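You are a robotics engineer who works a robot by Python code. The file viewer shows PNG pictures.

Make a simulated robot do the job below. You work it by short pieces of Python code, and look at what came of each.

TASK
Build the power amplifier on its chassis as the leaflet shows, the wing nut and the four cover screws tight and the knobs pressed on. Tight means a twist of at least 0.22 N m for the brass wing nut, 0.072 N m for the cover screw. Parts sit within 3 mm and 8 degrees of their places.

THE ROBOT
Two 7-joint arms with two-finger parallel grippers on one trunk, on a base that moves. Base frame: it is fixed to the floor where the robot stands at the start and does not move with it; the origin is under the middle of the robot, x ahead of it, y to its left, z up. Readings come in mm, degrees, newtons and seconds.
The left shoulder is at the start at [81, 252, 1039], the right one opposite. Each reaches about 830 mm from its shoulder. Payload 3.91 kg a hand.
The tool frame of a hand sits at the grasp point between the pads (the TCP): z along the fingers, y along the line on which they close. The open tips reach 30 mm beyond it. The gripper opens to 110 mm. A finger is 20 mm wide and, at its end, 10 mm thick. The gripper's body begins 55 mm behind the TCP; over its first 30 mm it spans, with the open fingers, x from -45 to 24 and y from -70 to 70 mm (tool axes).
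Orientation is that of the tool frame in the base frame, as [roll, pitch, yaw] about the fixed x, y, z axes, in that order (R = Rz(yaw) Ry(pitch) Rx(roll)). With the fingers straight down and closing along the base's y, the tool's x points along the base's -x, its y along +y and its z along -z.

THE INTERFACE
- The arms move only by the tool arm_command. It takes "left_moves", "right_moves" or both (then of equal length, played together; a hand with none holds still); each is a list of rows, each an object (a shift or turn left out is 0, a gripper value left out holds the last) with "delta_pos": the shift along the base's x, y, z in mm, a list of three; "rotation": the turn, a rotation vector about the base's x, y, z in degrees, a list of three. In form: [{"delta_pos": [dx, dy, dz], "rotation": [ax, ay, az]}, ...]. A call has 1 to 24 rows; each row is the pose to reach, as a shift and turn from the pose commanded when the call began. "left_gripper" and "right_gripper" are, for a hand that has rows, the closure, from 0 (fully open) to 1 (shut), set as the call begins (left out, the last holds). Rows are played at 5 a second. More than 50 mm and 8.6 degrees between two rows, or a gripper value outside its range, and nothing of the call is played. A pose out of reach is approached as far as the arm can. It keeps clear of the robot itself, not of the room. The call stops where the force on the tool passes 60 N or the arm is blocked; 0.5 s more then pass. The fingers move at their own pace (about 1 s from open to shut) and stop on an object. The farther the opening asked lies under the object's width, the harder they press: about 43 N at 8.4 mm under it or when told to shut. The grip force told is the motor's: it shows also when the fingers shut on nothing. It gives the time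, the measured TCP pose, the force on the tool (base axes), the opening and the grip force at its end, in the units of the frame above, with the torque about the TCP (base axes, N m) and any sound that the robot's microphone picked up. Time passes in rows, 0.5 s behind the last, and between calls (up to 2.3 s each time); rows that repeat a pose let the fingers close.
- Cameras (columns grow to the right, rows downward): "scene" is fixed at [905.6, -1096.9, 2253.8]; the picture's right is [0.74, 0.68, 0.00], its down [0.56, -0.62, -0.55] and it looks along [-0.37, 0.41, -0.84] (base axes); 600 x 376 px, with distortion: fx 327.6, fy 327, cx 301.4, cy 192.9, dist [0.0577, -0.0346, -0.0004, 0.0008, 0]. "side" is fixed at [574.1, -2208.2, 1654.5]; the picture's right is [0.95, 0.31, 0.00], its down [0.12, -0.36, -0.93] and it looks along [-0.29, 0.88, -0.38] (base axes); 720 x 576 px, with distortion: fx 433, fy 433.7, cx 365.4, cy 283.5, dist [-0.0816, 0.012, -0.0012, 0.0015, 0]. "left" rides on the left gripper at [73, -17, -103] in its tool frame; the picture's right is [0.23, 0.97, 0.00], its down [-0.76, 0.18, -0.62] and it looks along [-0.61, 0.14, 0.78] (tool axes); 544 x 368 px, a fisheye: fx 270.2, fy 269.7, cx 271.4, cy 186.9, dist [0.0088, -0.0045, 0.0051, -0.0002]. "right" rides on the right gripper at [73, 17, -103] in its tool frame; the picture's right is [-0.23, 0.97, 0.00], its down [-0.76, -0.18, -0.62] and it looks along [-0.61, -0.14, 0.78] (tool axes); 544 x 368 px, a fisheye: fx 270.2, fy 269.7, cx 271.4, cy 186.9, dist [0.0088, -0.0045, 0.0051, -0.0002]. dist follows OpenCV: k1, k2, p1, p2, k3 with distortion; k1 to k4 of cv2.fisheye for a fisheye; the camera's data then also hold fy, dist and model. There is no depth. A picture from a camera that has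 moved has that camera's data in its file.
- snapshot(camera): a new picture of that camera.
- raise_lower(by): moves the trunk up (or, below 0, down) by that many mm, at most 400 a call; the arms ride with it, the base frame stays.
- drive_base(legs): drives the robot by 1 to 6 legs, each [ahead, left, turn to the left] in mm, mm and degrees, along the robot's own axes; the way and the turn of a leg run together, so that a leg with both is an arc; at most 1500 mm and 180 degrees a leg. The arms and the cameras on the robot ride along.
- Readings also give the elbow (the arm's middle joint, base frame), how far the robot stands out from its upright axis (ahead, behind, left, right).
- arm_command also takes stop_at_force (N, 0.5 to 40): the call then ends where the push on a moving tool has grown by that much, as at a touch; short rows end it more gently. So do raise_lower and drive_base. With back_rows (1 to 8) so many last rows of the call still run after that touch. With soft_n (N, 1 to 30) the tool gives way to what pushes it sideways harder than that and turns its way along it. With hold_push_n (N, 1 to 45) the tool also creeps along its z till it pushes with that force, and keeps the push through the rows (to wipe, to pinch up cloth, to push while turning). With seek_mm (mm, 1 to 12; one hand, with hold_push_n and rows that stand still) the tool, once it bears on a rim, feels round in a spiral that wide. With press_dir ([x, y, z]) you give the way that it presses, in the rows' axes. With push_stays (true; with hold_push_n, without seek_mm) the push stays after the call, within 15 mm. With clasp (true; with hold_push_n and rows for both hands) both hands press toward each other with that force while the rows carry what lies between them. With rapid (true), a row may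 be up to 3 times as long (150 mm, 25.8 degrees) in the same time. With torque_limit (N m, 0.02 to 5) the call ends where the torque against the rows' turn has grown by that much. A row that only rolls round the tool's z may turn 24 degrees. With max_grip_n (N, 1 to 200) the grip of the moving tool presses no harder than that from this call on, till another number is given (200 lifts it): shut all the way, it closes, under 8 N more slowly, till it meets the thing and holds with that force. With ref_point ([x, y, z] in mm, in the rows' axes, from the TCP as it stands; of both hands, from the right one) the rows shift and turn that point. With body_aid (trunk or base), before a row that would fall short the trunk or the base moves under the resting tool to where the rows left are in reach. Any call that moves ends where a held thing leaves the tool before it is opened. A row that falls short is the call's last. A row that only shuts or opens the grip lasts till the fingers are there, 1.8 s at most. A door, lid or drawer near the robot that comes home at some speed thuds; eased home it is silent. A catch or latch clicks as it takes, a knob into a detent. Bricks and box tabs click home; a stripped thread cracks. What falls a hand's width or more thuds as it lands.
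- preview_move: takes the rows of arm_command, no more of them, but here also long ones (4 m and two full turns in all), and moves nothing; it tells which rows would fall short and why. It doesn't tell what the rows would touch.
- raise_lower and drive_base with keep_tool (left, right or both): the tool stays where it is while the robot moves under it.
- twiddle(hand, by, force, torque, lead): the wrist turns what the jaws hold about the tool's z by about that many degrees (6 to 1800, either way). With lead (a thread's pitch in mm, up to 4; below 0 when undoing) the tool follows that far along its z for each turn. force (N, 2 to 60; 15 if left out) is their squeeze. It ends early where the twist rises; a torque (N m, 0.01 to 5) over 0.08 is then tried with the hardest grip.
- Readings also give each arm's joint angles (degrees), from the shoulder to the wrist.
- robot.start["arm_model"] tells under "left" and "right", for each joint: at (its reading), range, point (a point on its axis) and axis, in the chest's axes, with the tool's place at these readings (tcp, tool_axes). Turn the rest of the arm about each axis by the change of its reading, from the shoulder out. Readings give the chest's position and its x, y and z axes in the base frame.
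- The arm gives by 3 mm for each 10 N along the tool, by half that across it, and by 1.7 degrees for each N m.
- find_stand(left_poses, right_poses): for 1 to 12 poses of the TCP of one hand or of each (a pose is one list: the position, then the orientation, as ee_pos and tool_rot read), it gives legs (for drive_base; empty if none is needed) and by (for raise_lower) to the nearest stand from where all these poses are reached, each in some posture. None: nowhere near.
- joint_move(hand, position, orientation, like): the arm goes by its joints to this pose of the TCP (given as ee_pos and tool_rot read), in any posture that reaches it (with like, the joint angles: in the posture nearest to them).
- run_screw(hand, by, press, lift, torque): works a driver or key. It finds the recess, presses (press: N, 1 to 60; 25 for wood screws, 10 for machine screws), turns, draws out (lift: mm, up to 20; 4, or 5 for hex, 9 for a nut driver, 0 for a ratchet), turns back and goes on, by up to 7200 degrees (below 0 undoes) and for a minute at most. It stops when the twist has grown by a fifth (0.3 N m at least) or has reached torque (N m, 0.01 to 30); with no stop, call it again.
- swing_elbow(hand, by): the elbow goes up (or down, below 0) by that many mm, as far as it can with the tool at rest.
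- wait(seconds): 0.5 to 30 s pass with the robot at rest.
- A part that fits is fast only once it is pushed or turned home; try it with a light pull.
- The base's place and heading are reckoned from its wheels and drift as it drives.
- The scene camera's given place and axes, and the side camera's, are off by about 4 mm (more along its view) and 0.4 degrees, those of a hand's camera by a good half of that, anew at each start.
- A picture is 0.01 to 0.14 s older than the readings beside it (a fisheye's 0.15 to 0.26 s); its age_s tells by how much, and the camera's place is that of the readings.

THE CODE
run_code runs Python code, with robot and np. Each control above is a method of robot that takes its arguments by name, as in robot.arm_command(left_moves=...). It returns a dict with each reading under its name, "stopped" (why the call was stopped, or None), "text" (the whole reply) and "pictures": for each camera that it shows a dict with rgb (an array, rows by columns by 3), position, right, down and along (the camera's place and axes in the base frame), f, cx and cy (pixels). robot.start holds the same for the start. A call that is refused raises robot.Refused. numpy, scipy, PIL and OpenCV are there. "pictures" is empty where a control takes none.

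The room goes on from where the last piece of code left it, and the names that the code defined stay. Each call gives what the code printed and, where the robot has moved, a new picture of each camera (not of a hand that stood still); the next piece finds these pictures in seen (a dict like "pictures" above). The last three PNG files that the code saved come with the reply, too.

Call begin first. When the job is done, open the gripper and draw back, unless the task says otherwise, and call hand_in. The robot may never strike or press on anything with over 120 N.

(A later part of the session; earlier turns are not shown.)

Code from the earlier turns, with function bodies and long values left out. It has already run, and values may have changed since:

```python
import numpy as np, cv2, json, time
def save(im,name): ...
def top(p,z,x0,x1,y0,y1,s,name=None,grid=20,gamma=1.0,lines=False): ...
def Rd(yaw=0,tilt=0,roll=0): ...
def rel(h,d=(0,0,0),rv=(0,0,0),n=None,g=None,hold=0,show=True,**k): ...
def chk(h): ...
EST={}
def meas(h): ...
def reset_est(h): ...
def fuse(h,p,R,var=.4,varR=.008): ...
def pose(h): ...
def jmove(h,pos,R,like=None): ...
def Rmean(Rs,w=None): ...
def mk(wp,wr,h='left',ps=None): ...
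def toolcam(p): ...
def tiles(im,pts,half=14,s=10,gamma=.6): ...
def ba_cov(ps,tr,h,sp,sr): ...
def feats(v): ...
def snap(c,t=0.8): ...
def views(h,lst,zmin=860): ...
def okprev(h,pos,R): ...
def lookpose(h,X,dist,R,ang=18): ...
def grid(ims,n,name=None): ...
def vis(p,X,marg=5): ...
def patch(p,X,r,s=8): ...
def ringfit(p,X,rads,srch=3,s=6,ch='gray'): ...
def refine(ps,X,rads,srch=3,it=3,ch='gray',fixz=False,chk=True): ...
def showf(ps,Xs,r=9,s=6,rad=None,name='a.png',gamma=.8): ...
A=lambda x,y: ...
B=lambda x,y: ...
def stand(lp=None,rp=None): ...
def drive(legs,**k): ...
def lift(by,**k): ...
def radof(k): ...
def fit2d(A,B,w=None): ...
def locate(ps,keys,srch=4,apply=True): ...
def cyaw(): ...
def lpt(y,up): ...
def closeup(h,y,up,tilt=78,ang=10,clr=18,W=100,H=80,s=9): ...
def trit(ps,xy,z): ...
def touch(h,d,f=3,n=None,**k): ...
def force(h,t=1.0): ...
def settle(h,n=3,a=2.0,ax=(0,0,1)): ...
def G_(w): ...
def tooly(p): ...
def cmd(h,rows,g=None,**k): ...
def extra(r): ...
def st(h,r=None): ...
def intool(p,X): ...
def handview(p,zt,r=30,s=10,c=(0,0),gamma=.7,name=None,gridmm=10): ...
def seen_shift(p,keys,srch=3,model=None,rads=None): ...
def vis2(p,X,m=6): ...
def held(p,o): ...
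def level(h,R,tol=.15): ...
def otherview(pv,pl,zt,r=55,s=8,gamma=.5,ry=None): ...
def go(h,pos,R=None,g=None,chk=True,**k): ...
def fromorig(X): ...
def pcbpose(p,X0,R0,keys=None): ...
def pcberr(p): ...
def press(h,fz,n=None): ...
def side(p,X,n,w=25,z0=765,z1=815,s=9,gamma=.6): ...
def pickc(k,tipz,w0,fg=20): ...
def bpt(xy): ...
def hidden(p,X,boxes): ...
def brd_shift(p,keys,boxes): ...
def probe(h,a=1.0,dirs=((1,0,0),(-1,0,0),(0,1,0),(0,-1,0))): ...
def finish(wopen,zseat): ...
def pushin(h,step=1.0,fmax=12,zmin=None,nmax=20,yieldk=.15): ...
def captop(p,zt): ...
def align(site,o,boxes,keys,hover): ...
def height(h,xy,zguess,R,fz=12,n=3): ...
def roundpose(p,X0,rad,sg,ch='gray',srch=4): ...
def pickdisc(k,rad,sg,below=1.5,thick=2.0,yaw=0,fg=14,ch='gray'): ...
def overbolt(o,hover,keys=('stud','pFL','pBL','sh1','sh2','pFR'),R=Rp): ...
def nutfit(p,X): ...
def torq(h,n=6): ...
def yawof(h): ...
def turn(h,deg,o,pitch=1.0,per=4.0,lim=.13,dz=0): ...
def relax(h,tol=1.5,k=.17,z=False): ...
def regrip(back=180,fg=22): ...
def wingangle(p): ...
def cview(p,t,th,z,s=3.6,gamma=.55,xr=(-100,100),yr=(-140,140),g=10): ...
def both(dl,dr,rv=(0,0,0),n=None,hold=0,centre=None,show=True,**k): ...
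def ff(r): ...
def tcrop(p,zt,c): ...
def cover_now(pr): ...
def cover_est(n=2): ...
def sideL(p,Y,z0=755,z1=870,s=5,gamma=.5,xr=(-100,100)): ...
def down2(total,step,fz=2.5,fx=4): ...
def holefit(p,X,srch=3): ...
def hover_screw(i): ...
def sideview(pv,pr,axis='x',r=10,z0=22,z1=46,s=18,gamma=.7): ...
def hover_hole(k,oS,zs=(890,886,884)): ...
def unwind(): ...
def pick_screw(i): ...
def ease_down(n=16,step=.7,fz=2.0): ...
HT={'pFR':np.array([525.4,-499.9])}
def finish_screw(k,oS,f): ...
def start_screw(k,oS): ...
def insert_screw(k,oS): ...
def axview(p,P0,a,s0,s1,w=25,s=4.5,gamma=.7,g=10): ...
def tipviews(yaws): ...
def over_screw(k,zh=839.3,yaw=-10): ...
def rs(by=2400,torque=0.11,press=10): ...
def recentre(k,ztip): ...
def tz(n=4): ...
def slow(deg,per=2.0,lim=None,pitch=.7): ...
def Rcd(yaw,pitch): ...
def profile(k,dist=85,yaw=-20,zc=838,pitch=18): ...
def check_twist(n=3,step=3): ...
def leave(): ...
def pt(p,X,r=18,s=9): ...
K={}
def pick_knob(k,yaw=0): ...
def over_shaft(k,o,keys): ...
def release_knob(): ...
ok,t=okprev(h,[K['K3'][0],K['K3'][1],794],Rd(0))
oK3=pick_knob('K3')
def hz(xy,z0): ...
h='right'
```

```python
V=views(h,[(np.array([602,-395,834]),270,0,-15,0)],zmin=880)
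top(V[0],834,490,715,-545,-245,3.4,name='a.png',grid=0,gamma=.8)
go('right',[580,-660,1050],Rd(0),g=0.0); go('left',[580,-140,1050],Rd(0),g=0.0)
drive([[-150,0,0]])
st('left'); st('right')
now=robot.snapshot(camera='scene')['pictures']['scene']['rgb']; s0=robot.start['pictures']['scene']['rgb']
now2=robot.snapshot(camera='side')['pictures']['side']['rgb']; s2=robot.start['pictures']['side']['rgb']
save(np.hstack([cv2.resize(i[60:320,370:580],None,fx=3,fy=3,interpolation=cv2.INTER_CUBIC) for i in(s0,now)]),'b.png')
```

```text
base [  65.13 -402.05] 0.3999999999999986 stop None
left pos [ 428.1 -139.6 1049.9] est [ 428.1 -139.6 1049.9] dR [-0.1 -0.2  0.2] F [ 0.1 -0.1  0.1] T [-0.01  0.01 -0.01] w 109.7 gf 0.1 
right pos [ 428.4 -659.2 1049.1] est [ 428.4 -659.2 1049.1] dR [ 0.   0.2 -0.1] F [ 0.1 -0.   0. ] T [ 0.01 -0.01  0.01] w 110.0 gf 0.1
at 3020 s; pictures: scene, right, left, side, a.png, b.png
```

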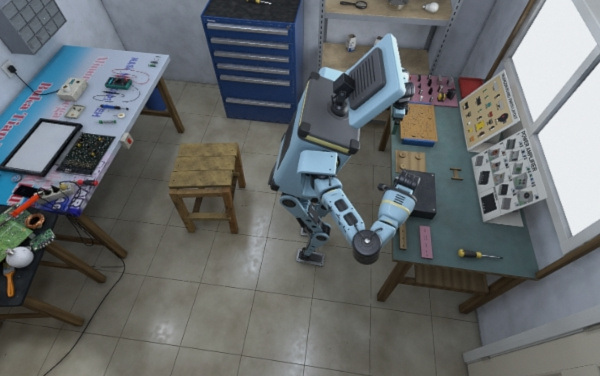

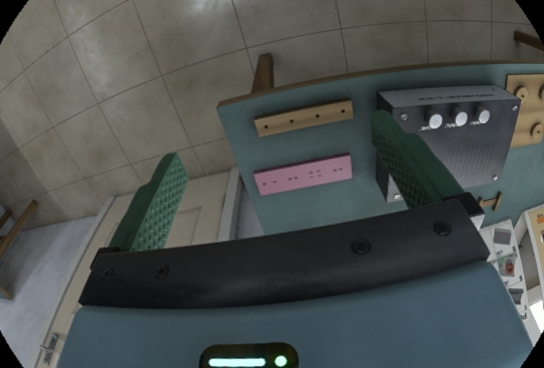

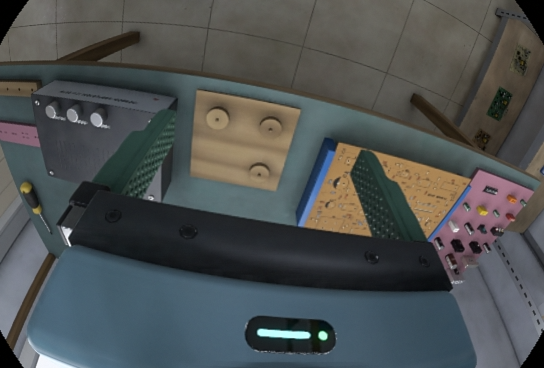

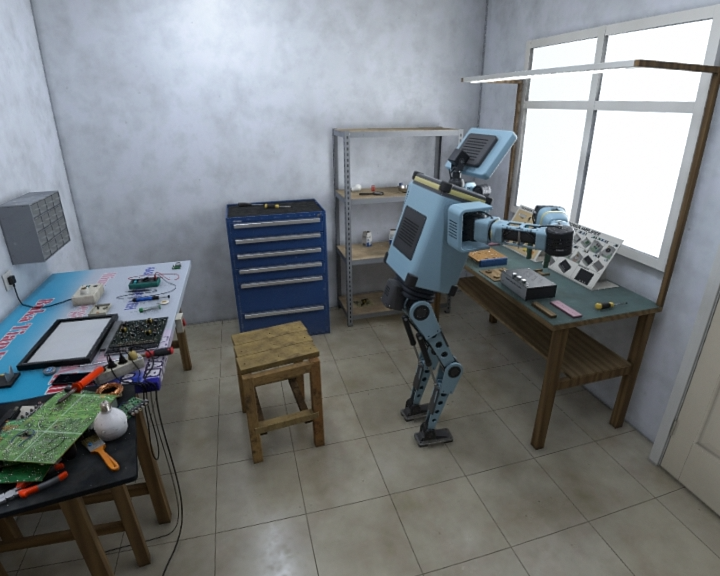

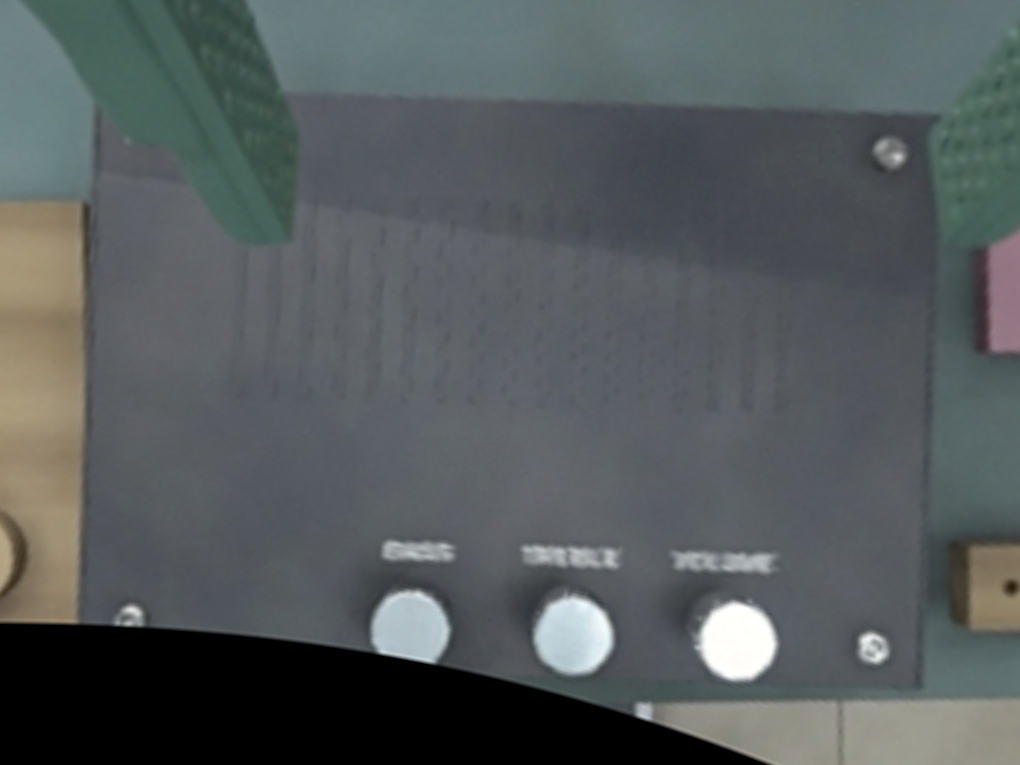

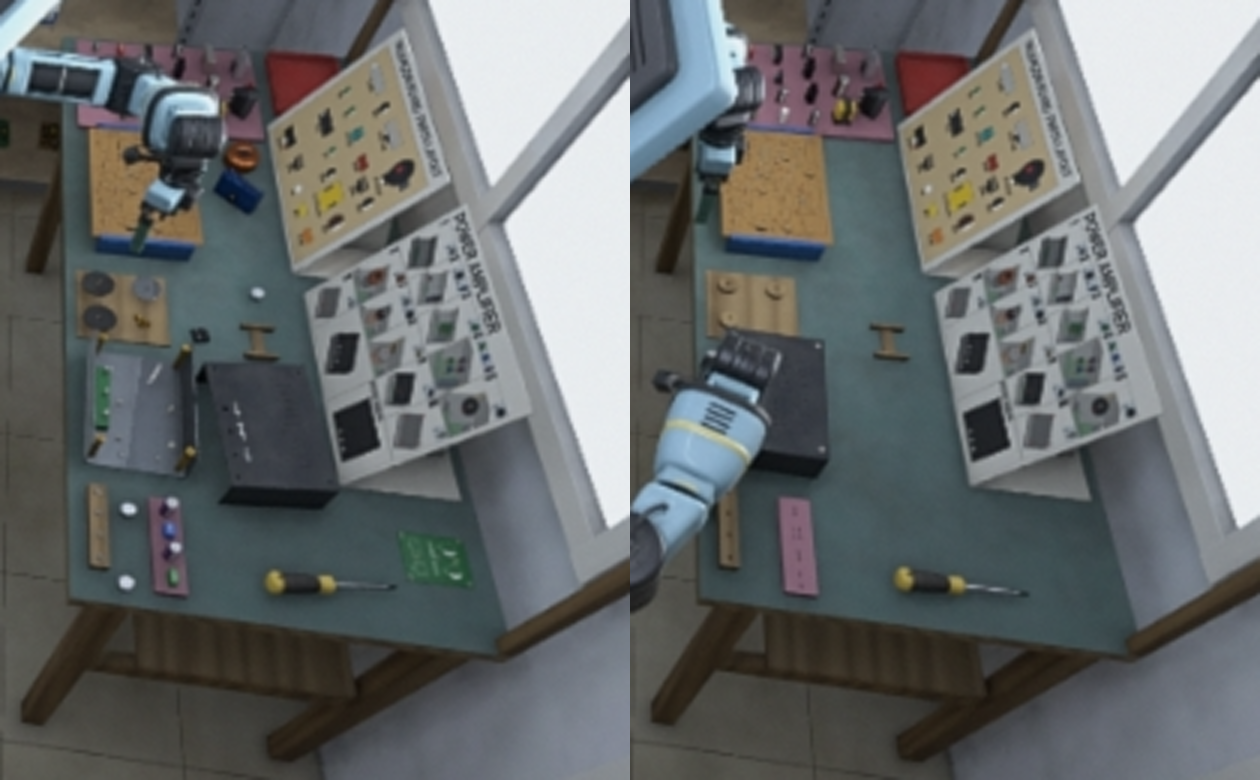

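Request:
hand_in()

```text
Handed in.
```

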